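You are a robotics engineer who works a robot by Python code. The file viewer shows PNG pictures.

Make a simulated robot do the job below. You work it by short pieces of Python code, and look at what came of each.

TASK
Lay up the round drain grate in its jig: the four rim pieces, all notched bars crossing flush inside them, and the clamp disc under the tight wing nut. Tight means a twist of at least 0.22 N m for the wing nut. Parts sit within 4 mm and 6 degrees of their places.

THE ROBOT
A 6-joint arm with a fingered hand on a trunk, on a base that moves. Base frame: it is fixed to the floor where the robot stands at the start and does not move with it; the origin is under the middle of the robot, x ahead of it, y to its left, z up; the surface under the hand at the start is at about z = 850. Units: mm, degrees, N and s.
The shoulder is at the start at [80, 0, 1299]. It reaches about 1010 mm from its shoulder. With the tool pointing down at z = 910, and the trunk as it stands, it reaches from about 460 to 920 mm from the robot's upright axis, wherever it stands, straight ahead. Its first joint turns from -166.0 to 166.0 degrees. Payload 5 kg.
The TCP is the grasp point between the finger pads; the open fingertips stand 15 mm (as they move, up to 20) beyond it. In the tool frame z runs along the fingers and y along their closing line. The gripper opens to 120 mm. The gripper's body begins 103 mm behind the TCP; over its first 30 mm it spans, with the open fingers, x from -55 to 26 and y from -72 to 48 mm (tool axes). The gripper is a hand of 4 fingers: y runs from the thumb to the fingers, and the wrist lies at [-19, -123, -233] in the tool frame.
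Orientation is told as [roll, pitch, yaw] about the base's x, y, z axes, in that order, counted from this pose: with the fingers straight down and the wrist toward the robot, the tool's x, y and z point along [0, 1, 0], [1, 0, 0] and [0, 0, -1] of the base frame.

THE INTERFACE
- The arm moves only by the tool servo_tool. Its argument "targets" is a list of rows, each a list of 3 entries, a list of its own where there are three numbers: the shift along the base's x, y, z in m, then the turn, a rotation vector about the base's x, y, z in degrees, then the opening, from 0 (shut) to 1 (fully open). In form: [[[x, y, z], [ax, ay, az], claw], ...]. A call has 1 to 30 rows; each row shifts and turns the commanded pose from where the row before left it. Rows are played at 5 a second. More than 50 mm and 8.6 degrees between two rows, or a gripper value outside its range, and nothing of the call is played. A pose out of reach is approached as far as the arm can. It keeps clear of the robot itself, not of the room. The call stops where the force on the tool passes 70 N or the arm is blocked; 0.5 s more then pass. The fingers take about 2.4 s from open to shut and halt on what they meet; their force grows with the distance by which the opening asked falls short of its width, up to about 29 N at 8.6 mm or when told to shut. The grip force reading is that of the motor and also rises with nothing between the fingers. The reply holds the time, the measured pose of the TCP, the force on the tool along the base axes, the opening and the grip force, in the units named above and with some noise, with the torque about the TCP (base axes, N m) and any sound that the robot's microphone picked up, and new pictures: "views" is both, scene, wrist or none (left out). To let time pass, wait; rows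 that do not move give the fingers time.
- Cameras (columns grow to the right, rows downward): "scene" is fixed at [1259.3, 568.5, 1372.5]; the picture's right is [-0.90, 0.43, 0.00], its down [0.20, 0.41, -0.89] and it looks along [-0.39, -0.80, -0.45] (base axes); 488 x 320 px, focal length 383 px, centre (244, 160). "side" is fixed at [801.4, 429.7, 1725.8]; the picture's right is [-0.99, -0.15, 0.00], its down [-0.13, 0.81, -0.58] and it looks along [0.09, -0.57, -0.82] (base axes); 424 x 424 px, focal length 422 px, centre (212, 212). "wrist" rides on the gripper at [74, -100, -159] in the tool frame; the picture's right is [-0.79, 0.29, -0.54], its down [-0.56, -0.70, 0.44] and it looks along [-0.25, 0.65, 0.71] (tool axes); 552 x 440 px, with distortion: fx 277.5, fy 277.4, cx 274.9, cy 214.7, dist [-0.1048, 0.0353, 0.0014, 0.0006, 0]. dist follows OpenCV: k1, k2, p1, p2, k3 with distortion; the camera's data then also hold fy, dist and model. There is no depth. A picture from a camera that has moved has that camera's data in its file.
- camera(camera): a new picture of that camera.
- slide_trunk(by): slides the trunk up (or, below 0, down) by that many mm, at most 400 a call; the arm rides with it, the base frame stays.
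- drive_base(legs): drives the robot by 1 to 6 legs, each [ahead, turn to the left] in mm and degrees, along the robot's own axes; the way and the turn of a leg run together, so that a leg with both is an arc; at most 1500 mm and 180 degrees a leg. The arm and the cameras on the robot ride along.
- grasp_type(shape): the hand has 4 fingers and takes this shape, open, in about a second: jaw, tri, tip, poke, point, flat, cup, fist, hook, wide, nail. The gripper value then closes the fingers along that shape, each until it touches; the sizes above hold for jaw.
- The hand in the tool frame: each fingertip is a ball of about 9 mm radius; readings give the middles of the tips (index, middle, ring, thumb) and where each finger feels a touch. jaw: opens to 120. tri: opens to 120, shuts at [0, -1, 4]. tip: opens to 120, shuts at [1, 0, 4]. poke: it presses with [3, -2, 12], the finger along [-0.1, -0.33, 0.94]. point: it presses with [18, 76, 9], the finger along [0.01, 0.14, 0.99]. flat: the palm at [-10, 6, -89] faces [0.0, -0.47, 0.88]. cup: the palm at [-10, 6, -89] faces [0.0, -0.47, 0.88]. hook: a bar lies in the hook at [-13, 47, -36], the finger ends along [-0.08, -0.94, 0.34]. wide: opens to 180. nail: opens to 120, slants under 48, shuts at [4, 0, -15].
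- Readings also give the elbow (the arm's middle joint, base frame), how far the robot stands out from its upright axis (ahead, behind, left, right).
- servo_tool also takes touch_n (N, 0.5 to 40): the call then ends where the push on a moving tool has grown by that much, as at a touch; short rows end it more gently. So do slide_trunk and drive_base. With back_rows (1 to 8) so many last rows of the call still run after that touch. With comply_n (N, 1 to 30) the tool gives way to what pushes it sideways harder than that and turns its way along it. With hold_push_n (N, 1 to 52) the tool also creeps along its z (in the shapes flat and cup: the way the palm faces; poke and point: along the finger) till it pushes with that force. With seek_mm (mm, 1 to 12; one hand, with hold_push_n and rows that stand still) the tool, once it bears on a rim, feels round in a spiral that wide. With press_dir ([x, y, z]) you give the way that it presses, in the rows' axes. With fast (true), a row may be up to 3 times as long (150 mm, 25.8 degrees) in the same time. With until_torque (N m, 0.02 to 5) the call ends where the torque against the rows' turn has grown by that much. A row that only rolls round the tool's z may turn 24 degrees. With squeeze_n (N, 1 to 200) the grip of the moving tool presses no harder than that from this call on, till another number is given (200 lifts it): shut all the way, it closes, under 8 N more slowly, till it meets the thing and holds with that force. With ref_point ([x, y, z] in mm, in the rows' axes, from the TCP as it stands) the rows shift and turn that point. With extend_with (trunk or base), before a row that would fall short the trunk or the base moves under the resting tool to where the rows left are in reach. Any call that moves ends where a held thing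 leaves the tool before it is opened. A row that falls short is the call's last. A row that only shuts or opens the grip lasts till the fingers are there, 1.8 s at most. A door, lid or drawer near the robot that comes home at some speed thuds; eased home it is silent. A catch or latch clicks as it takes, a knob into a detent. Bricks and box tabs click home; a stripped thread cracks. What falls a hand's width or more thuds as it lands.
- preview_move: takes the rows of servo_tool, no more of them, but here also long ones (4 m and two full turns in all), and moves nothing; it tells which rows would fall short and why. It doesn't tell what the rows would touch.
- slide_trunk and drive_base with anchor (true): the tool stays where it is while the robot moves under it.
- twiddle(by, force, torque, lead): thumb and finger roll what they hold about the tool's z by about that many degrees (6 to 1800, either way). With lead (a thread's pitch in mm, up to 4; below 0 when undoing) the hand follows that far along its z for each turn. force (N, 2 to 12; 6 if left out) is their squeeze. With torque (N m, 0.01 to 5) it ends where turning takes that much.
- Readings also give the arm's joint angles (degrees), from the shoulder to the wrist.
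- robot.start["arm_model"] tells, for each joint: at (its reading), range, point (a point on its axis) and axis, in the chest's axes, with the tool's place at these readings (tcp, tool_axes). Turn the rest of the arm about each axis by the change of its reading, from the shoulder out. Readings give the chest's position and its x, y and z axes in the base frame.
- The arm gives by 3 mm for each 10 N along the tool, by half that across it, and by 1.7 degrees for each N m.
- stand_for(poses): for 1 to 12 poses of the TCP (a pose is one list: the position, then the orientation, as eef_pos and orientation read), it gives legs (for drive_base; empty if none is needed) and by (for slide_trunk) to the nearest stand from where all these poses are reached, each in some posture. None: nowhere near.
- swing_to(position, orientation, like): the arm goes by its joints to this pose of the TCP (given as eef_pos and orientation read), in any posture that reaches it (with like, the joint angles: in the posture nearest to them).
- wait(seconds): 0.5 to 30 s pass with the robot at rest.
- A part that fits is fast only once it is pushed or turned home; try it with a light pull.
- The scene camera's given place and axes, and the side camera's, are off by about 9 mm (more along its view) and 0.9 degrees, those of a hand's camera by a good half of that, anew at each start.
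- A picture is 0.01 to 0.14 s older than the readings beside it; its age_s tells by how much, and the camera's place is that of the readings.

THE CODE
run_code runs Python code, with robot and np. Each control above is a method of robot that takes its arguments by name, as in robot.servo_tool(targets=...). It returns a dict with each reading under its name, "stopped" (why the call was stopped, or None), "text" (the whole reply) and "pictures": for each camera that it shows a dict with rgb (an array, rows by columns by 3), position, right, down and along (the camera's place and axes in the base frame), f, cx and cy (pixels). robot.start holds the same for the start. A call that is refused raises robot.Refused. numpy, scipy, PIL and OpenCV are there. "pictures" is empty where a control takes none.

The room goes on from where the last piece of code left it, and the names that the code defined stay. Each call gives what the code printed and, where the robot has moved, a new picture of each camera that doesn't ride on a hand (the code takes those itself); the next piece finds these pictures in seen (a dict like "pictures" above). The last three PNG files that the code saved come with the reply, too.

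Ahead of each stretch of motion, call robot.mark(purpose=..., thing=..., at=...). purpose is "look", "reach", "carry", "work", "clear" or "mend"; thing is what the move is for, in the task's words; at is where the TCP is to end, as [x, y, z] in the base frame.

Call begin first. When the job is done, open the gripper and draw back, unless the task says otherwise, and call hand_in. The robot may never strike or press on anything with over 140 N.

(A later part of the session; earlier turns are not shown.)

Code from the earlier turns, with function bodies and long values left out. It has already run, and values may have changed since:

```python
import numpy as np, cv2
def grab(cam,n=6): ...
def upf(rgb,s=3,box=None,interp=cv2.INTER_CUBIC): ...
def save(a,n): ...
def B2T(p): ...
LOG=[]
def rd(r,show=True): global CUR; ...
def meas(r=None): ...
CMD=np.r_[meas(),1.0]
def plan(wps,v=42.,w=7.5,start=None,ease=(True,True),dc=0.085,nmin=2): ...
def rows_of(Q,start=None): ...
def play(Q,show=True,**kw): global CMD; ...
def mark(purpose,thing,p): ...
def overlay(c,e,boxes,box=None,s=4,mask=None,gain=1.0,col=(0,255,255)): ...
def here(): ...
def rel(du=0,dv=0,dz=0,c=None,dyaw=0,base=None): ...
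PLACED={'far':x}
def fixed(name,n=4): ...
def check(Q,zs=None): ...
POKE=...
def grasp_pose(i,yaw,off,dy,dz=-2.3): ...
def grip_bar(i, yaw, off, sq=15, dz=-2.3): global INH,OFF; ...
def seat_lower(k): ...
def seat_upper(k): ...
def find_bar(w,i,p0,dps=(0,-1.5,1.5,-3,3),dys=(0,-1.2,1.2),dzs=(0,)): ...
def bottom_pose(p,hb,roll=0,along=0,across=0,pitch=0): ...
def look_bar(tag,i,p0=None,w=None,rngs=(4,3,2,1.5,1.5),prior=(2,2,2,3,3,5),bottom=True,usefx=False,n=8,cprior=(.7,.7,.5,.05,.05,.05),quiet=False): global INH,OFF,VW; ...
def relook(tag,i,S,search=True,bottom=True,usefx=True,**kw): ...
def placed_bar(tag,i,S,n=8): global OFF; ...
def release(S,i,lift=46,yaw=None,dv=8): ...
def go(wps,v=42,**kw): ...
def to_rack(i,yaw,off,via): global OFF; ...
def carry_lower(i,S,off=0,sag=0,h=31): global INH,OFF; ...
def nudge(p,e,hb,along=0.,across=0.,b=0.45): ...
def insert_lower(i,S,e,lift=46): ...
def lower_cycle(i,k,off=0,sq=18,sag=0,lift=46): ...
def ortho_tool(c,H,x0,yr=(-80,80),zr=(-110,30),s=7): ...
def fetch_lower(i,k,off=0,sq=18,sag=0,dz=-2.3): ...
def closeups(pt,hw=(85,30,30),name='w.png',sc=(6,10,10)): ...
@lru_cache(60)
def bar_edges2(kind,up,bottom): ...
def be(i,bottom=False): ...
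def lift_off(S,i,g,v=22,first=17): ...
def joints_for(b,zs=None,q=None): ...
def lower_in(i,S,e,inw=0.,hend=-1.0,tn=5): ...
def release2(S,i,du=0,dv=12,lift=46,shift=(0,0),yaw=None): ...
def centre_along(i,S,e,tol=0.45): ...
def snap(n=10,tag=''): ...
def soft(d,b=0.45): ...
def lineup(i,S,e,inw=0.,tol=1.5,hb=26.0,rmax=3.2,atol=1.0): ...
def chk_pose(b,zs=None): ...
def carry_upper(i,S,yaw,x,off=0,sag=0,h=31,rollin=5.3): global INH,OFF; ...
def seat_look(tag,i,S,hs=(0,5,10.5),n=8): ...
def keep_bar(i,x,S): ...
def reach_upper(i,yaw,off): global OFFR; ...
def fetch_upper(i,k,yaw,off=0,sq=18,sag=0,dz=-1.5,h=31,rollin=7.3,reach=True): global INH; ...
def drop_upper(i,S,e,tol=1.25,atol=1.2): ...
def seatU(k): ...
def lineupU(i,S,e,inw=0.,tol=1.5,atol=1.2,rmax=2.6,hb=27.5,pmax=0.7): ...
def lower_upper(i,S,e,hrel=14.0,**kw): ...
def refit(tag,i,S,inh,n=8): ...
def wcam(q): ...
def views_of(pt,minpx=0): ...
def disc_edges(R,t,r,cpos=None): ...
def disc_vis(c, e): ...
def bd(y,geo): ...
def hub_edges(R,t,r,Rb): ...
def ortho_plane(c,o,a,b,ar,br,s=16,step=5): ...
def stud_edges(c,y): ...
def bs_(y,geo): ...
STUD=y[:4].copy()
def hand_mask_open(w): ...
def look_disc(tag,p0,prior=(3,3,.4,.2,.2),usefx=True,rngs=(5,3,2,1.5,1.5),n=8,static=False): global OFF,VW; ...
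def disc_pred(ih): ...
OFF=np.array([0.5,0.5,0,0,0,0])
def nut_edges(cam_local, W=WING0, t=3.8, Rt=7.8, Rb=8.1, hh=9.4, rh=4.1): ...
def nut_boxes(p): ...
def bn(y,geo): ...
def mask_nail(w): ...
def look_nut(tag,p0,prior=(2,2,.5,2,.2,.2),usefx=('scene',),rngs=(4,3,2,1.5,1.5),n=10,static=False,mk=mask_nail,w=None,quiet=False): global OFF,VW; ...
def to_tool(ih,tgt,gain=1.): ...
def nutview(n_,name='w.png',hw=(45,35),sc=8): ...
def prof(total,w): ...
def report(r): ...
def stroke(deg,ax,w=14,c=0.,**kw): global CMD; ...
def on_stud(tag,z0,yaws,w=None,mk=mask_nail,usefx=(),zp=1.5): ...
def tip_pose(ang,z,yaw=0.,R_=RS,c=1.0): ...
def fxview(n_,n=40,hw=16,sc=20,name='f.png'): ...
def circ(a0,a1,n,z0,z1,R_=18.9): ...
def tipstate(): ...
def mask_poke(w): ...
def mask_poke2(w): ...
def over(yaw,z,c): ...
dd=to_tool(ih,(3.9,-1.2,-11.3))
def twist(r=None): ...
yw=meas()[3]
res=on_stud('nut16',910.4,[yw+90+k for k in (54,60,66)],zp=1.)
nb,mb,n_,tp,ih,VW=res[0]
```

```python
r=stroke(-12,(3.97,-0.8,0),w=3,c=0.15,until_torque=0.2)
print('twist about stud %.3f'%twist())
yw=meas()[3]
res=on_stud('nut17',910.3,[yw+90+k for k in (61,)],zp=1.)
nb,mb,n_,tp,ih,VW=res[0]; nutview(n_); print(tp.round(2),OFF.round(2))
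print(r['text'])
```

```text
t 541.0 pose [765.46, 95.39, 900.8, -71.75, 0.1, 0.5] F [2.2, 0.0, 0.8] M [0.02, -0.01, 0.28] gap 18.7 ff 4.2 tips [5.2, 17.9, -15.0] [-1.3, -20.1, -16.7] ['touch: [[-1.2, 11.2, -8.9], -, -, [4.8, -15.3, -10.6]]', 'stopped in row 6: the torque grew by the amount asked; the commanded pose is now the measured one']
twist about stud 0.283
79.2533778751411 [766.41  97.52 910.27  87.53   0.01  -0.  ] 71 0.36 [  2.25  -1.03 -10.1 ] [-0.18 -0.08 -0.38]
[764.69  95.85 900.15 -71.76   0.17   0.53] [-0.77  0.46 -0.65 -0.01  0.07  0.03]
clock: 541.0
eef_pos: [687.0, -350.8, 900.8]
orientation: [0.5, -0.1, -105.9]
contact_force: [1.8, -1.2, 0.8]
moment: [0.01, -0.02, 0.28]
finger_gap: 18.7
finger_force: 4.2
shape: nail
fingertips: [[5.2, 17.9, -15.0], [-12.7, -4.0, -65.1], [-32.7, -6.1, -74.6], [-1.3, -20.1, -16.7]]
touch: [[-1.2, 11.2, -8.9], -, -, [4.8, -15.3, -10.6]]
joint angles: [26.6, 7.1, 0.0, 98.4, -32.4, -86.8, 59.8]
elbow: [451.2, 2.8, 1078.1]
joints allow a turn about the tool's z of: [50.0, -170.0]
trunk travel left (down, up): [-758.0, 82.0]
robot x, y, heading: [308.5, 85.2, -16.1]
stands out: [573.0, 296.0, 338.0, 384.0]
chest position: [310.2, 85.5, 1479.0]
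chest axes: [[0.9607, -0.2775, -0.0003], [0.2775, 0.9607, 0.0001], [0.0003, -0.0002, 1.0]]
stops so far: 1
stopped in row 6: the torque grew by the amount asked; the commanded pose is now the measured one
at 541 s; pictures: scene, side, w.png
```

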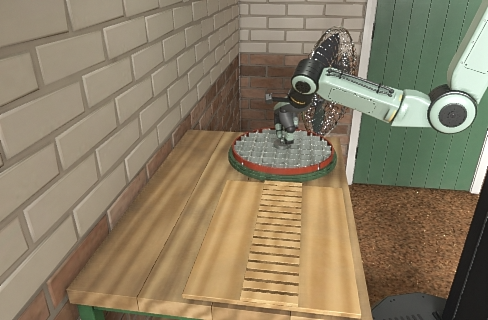

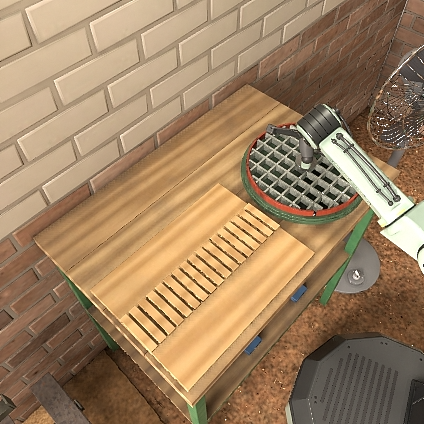

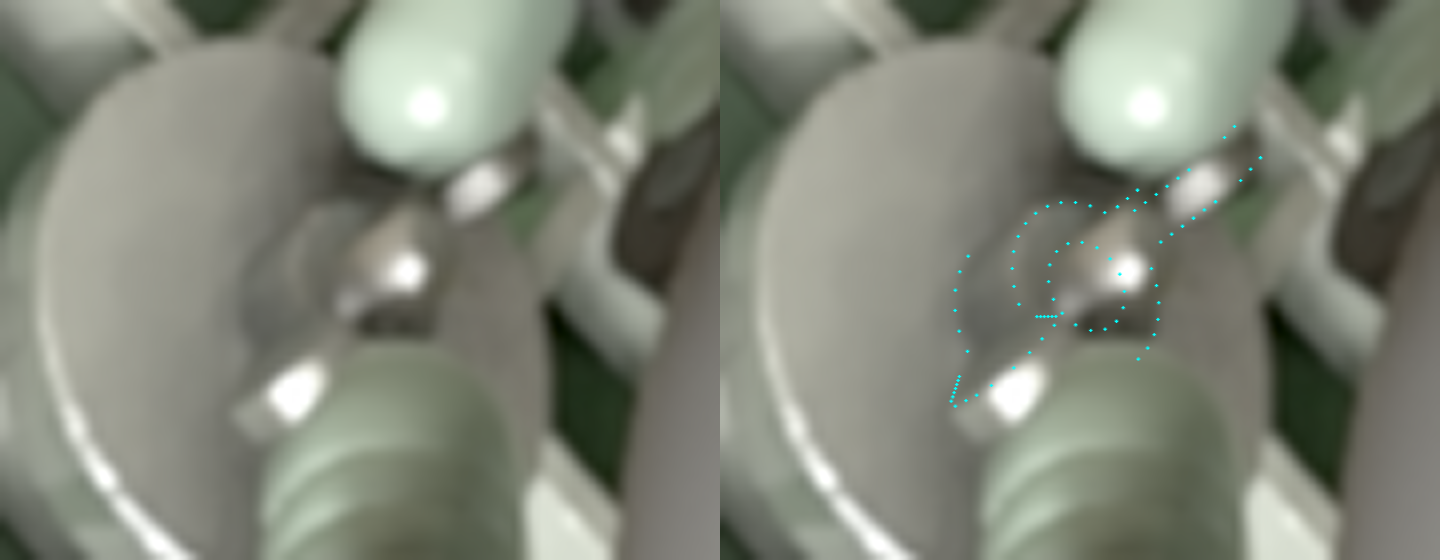

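```python
c=robot.camera(camera='wrist'); print(c.keys()); print(c['text'])
ms=np.array([B2T(L['moment']) for L in LOG[-60:] if not L.get('touch') and L['shape'] in ('nail','poke','tri')]); print(len(ms),ms.mean(0).round(3),ms.std(0).round(3))
```

```text
dict_keys(['stopped', 'text', 'taken', 'pictures'])
taken
24 [-0.008  0.004 -0.005] [0.021 0.017 0.021]
at 541 s; pictures: none, as the robot has not moved
```

```python
r=rd(robot.wait(seconds=0.5),False); report(r); print('twist about stud %.3f'%twist())
res=on_stud('nut18',910.3,[87],zp=1.)
```

```text
t 541.5 pose [765.46, 95.39, 900.8, -71.75, 0.1, 0.5] F [3.1, 0.1, 1.0] M [-0.0, 0.02, 0.25] gap 18.7 ff 3.5 tips [5.2, 17.9, -15.0] [-1.3, -20.1, -16.7] ['mean force: [2.57, -1.4, 0.18]', 'touch: [[-0.5, 12.0, -7.8], -, -, [3.8, -14.4, -11.5]]']
twist about stud 0.255
87 [766.41  97.57 909.79  87.99  -0.    -0.  ] 64 0.4 [ 2.27 -1.06 -9.62] [-0.15 -0.15 -0.38]
at 541 s; pictures: scene, side
```

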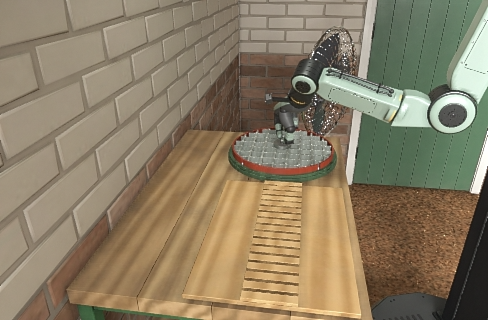

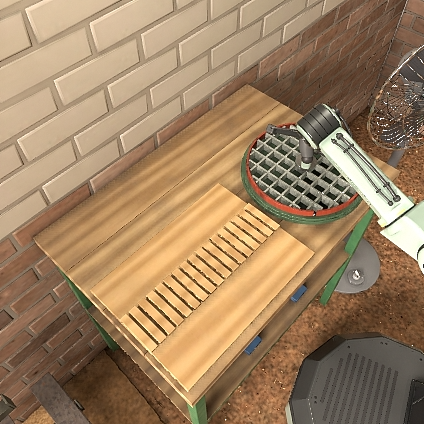

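```python
y0=CMD[3]
pA=over(y0+26,CMD[2],0.22); pB=over(y0+32,CMD[2]+30,0.4); pC=np.array([775,100,1070,-15,0,0,1.0])
mark('clear','wing nut',pC)
Q=np.vstack([plan([pA],w=7,ease=(True,False)),plan([pB,pC],v=24,start=pA,ease=(True,True))])
print(check(Q),robot.preview_move(targets=rows_of(Q))['text'])
r=play(Q)
w=snap(16,'final'); save(upf(w['rgb'],2),'w.png')
c=fixed('side',24); save(upf(c['rgb'],7,(232,108,382,232)),'s.png')
c=fixed('scene',24); save(upf(c['rgb'],9,(220,115,345,190)),'c.png')
```

```text
n 17 q4min 99 q6min -98 arm-over-bench 153 fan 121 err 0.0 every row is in reach
fingertips at the last pose, as now bent (base frame): [[713.0, -362.0, 1085.0], [686.0, -356.0, 1135.0], [668.0, -367.0, 1144.0], [683.0, -337.0, 1087.0]]
t 545.4 pose [775.62, 101.43, 1069.3, -15.65, 0.1, -0.1] err [0.62, 1.43, -0.7, -0.65, 0.1, -0.1] F [-0.1, -0.6, -0.9] M [-0.02, 0.01, -0.01] gap 88.2 ff 0.1 tips [0.3, 54.2, 4.6] [-2.3, -53.3, 3.4] []
at 552 s; pictures: scene, side, w.png, s.png, c.png
```

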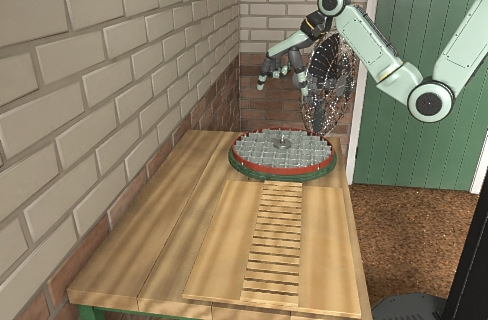

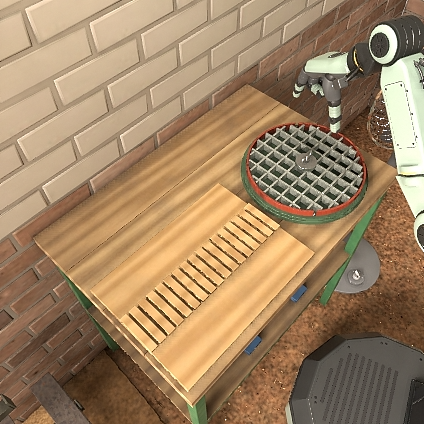

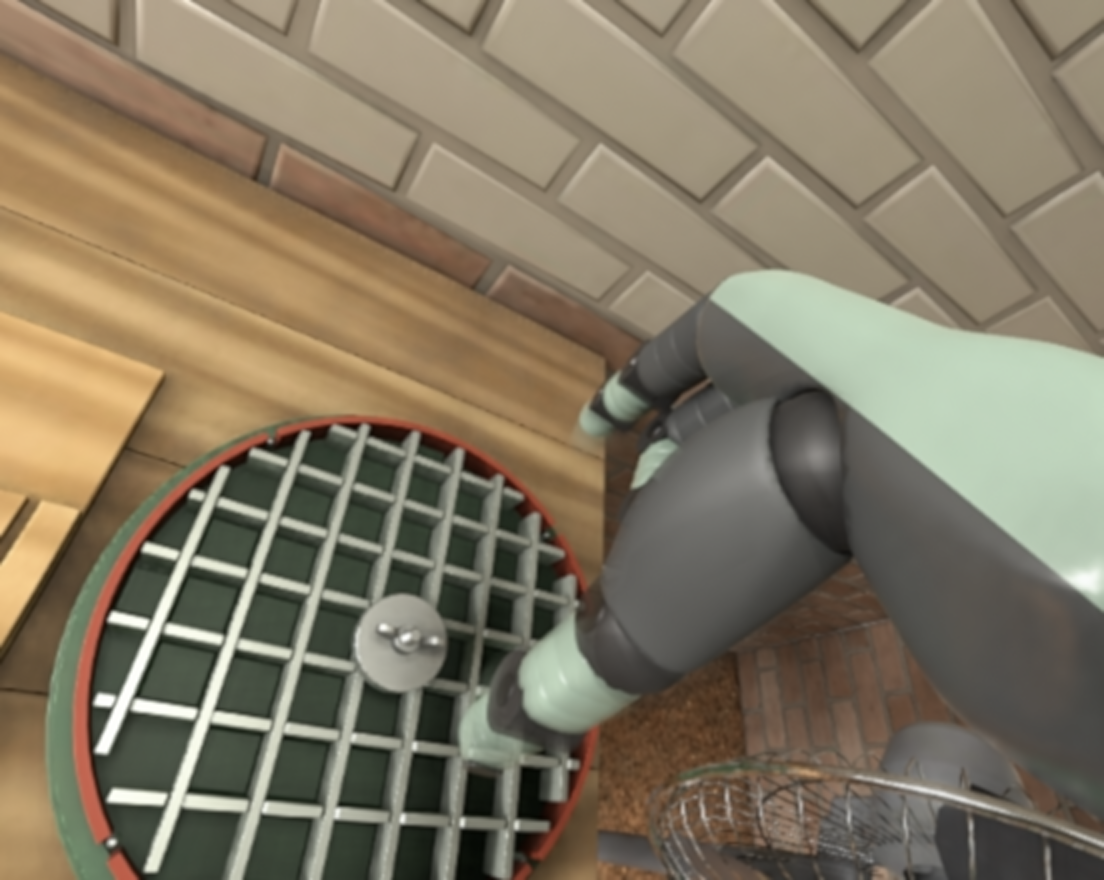

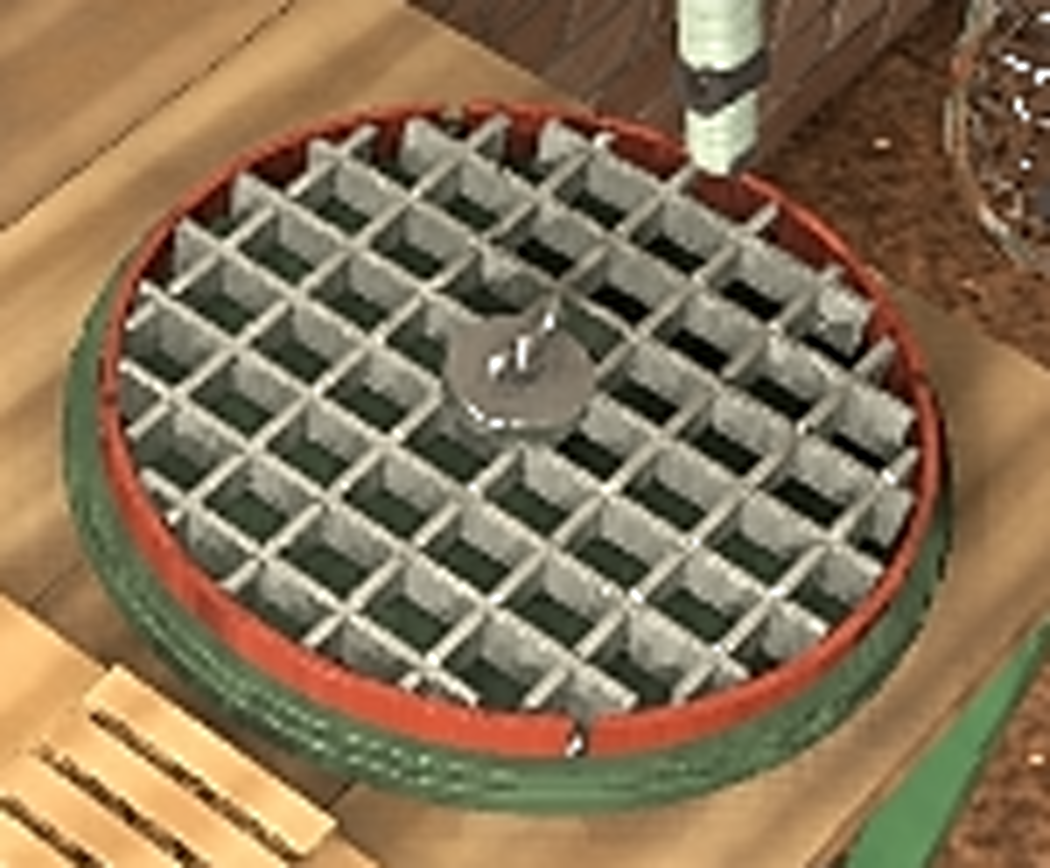

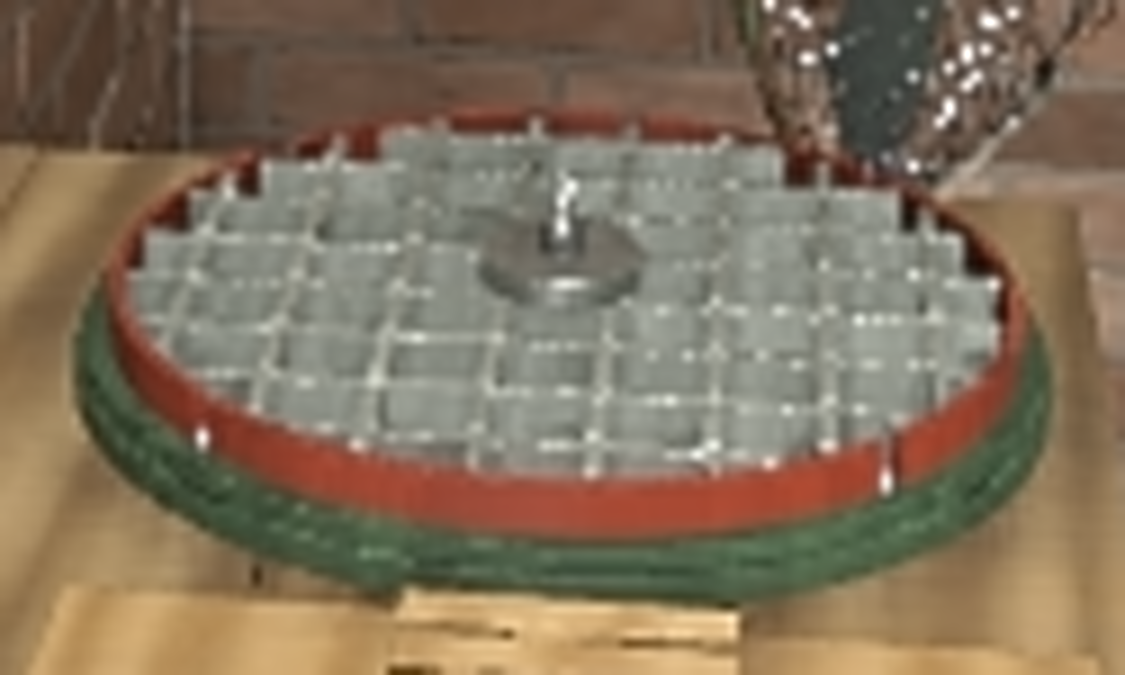

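```python
def mask_fin(w):
    m=np.zeros(POKE.shape,np.uint8)
    pts=np.array([[450,770],[450,690],[520,630],[580,560],[570,420],[620,350],[700,280],[740,260],[1104,340],[1104,880],[600,880],[600,770]])/2
    cv2.fillPoly(m,[pts.round().astype(np.int32)],1); return m.astype(bool)
w=snap(24,'final2')
res=on_stud('nutF',910.3,[87],zp=1.5,w=w,mk=mask_fin)
nb,mb,n_,tp,ih,VW=res[0]
c,e_,bx,m=VW[0]
save(overlay(c,e_,bx,(15,195,315,440),4,m),'w.png')
ims=[]
for k in ('scene','side'):
    a=np.asarray(robot.start['pictures'][k]['rgb']).astype(np.uint8); b=np.clip(grab(k,6)['rgb'],0,255).astype(np.uint8)
    im=np.hstack([a,b]); ims.append(cv2.resize(im,(1400,int(1400*im.shape[0]/im.shape[1])),interpolation=cv2.INTER_CUBIC))
save(np.vstack(ims),'cmp.png')
print(PLACED if len(str(PLACED))<1500 else type(PLACED))
```

```text
87 [766.37  97.48 910.94  88.5   -0.02  -0.01] 103 0.27 [ -5.6   -8.38 157.55] [ 0.03 -0.53 -1.07]
{'far': array([918.57679702,  98.06523222, 890.6753384 ,   0.48583534,   0.        ,   0.        ]), 'near': array([613.88616178,  98.06881497, 891.13939118, 180.4622633 ,   0.        ,   0.        ]), 'right': array([766.45947487, -54.78385472, 891.3       , -89.73569437,   0.        ,   0.        ]), 'left': array([766.17528429, 249.58246115, 891.04887378,  90.22859413,   0.        ,   0.        ])}
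at 557 s; pictures: w.png, cmp.png
```

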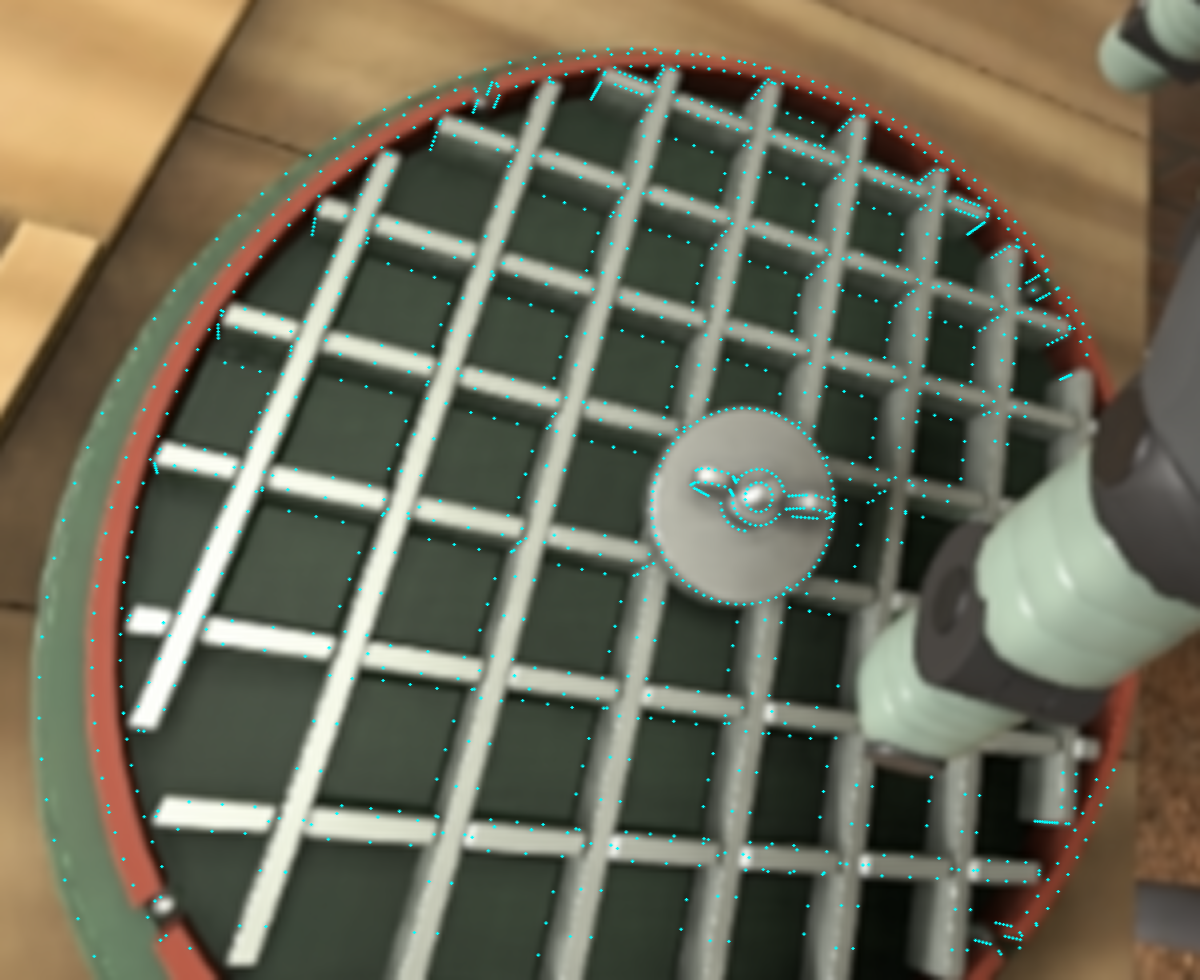

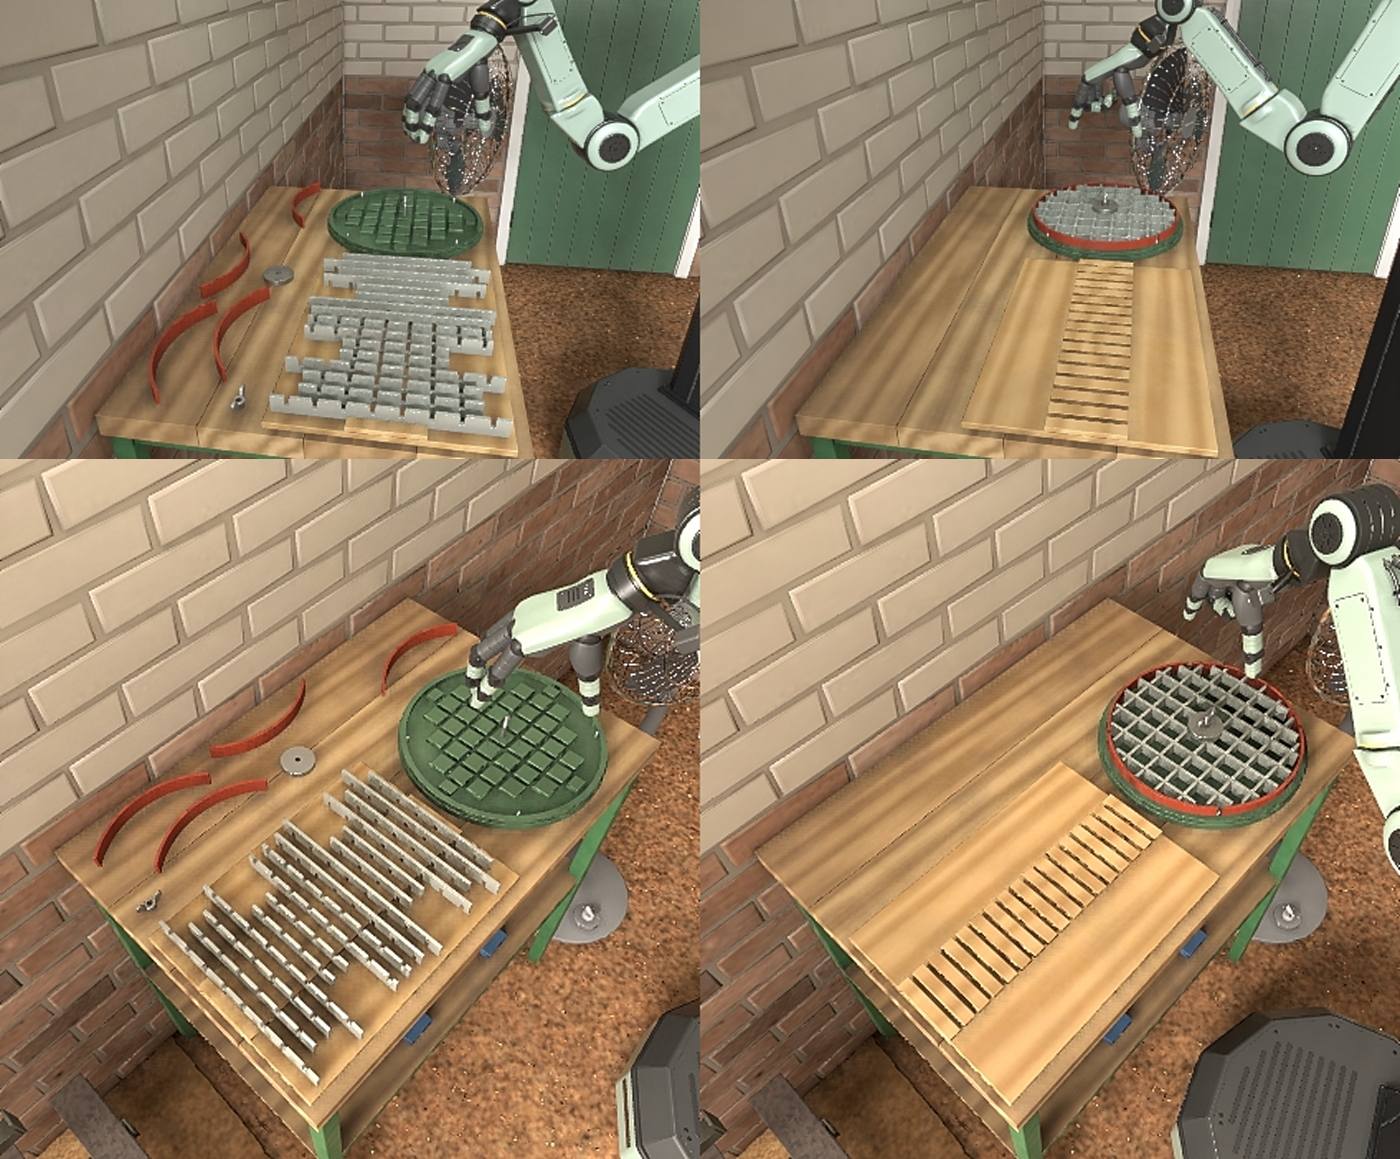

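Request:
hand_in()

```text
Handed in.
```

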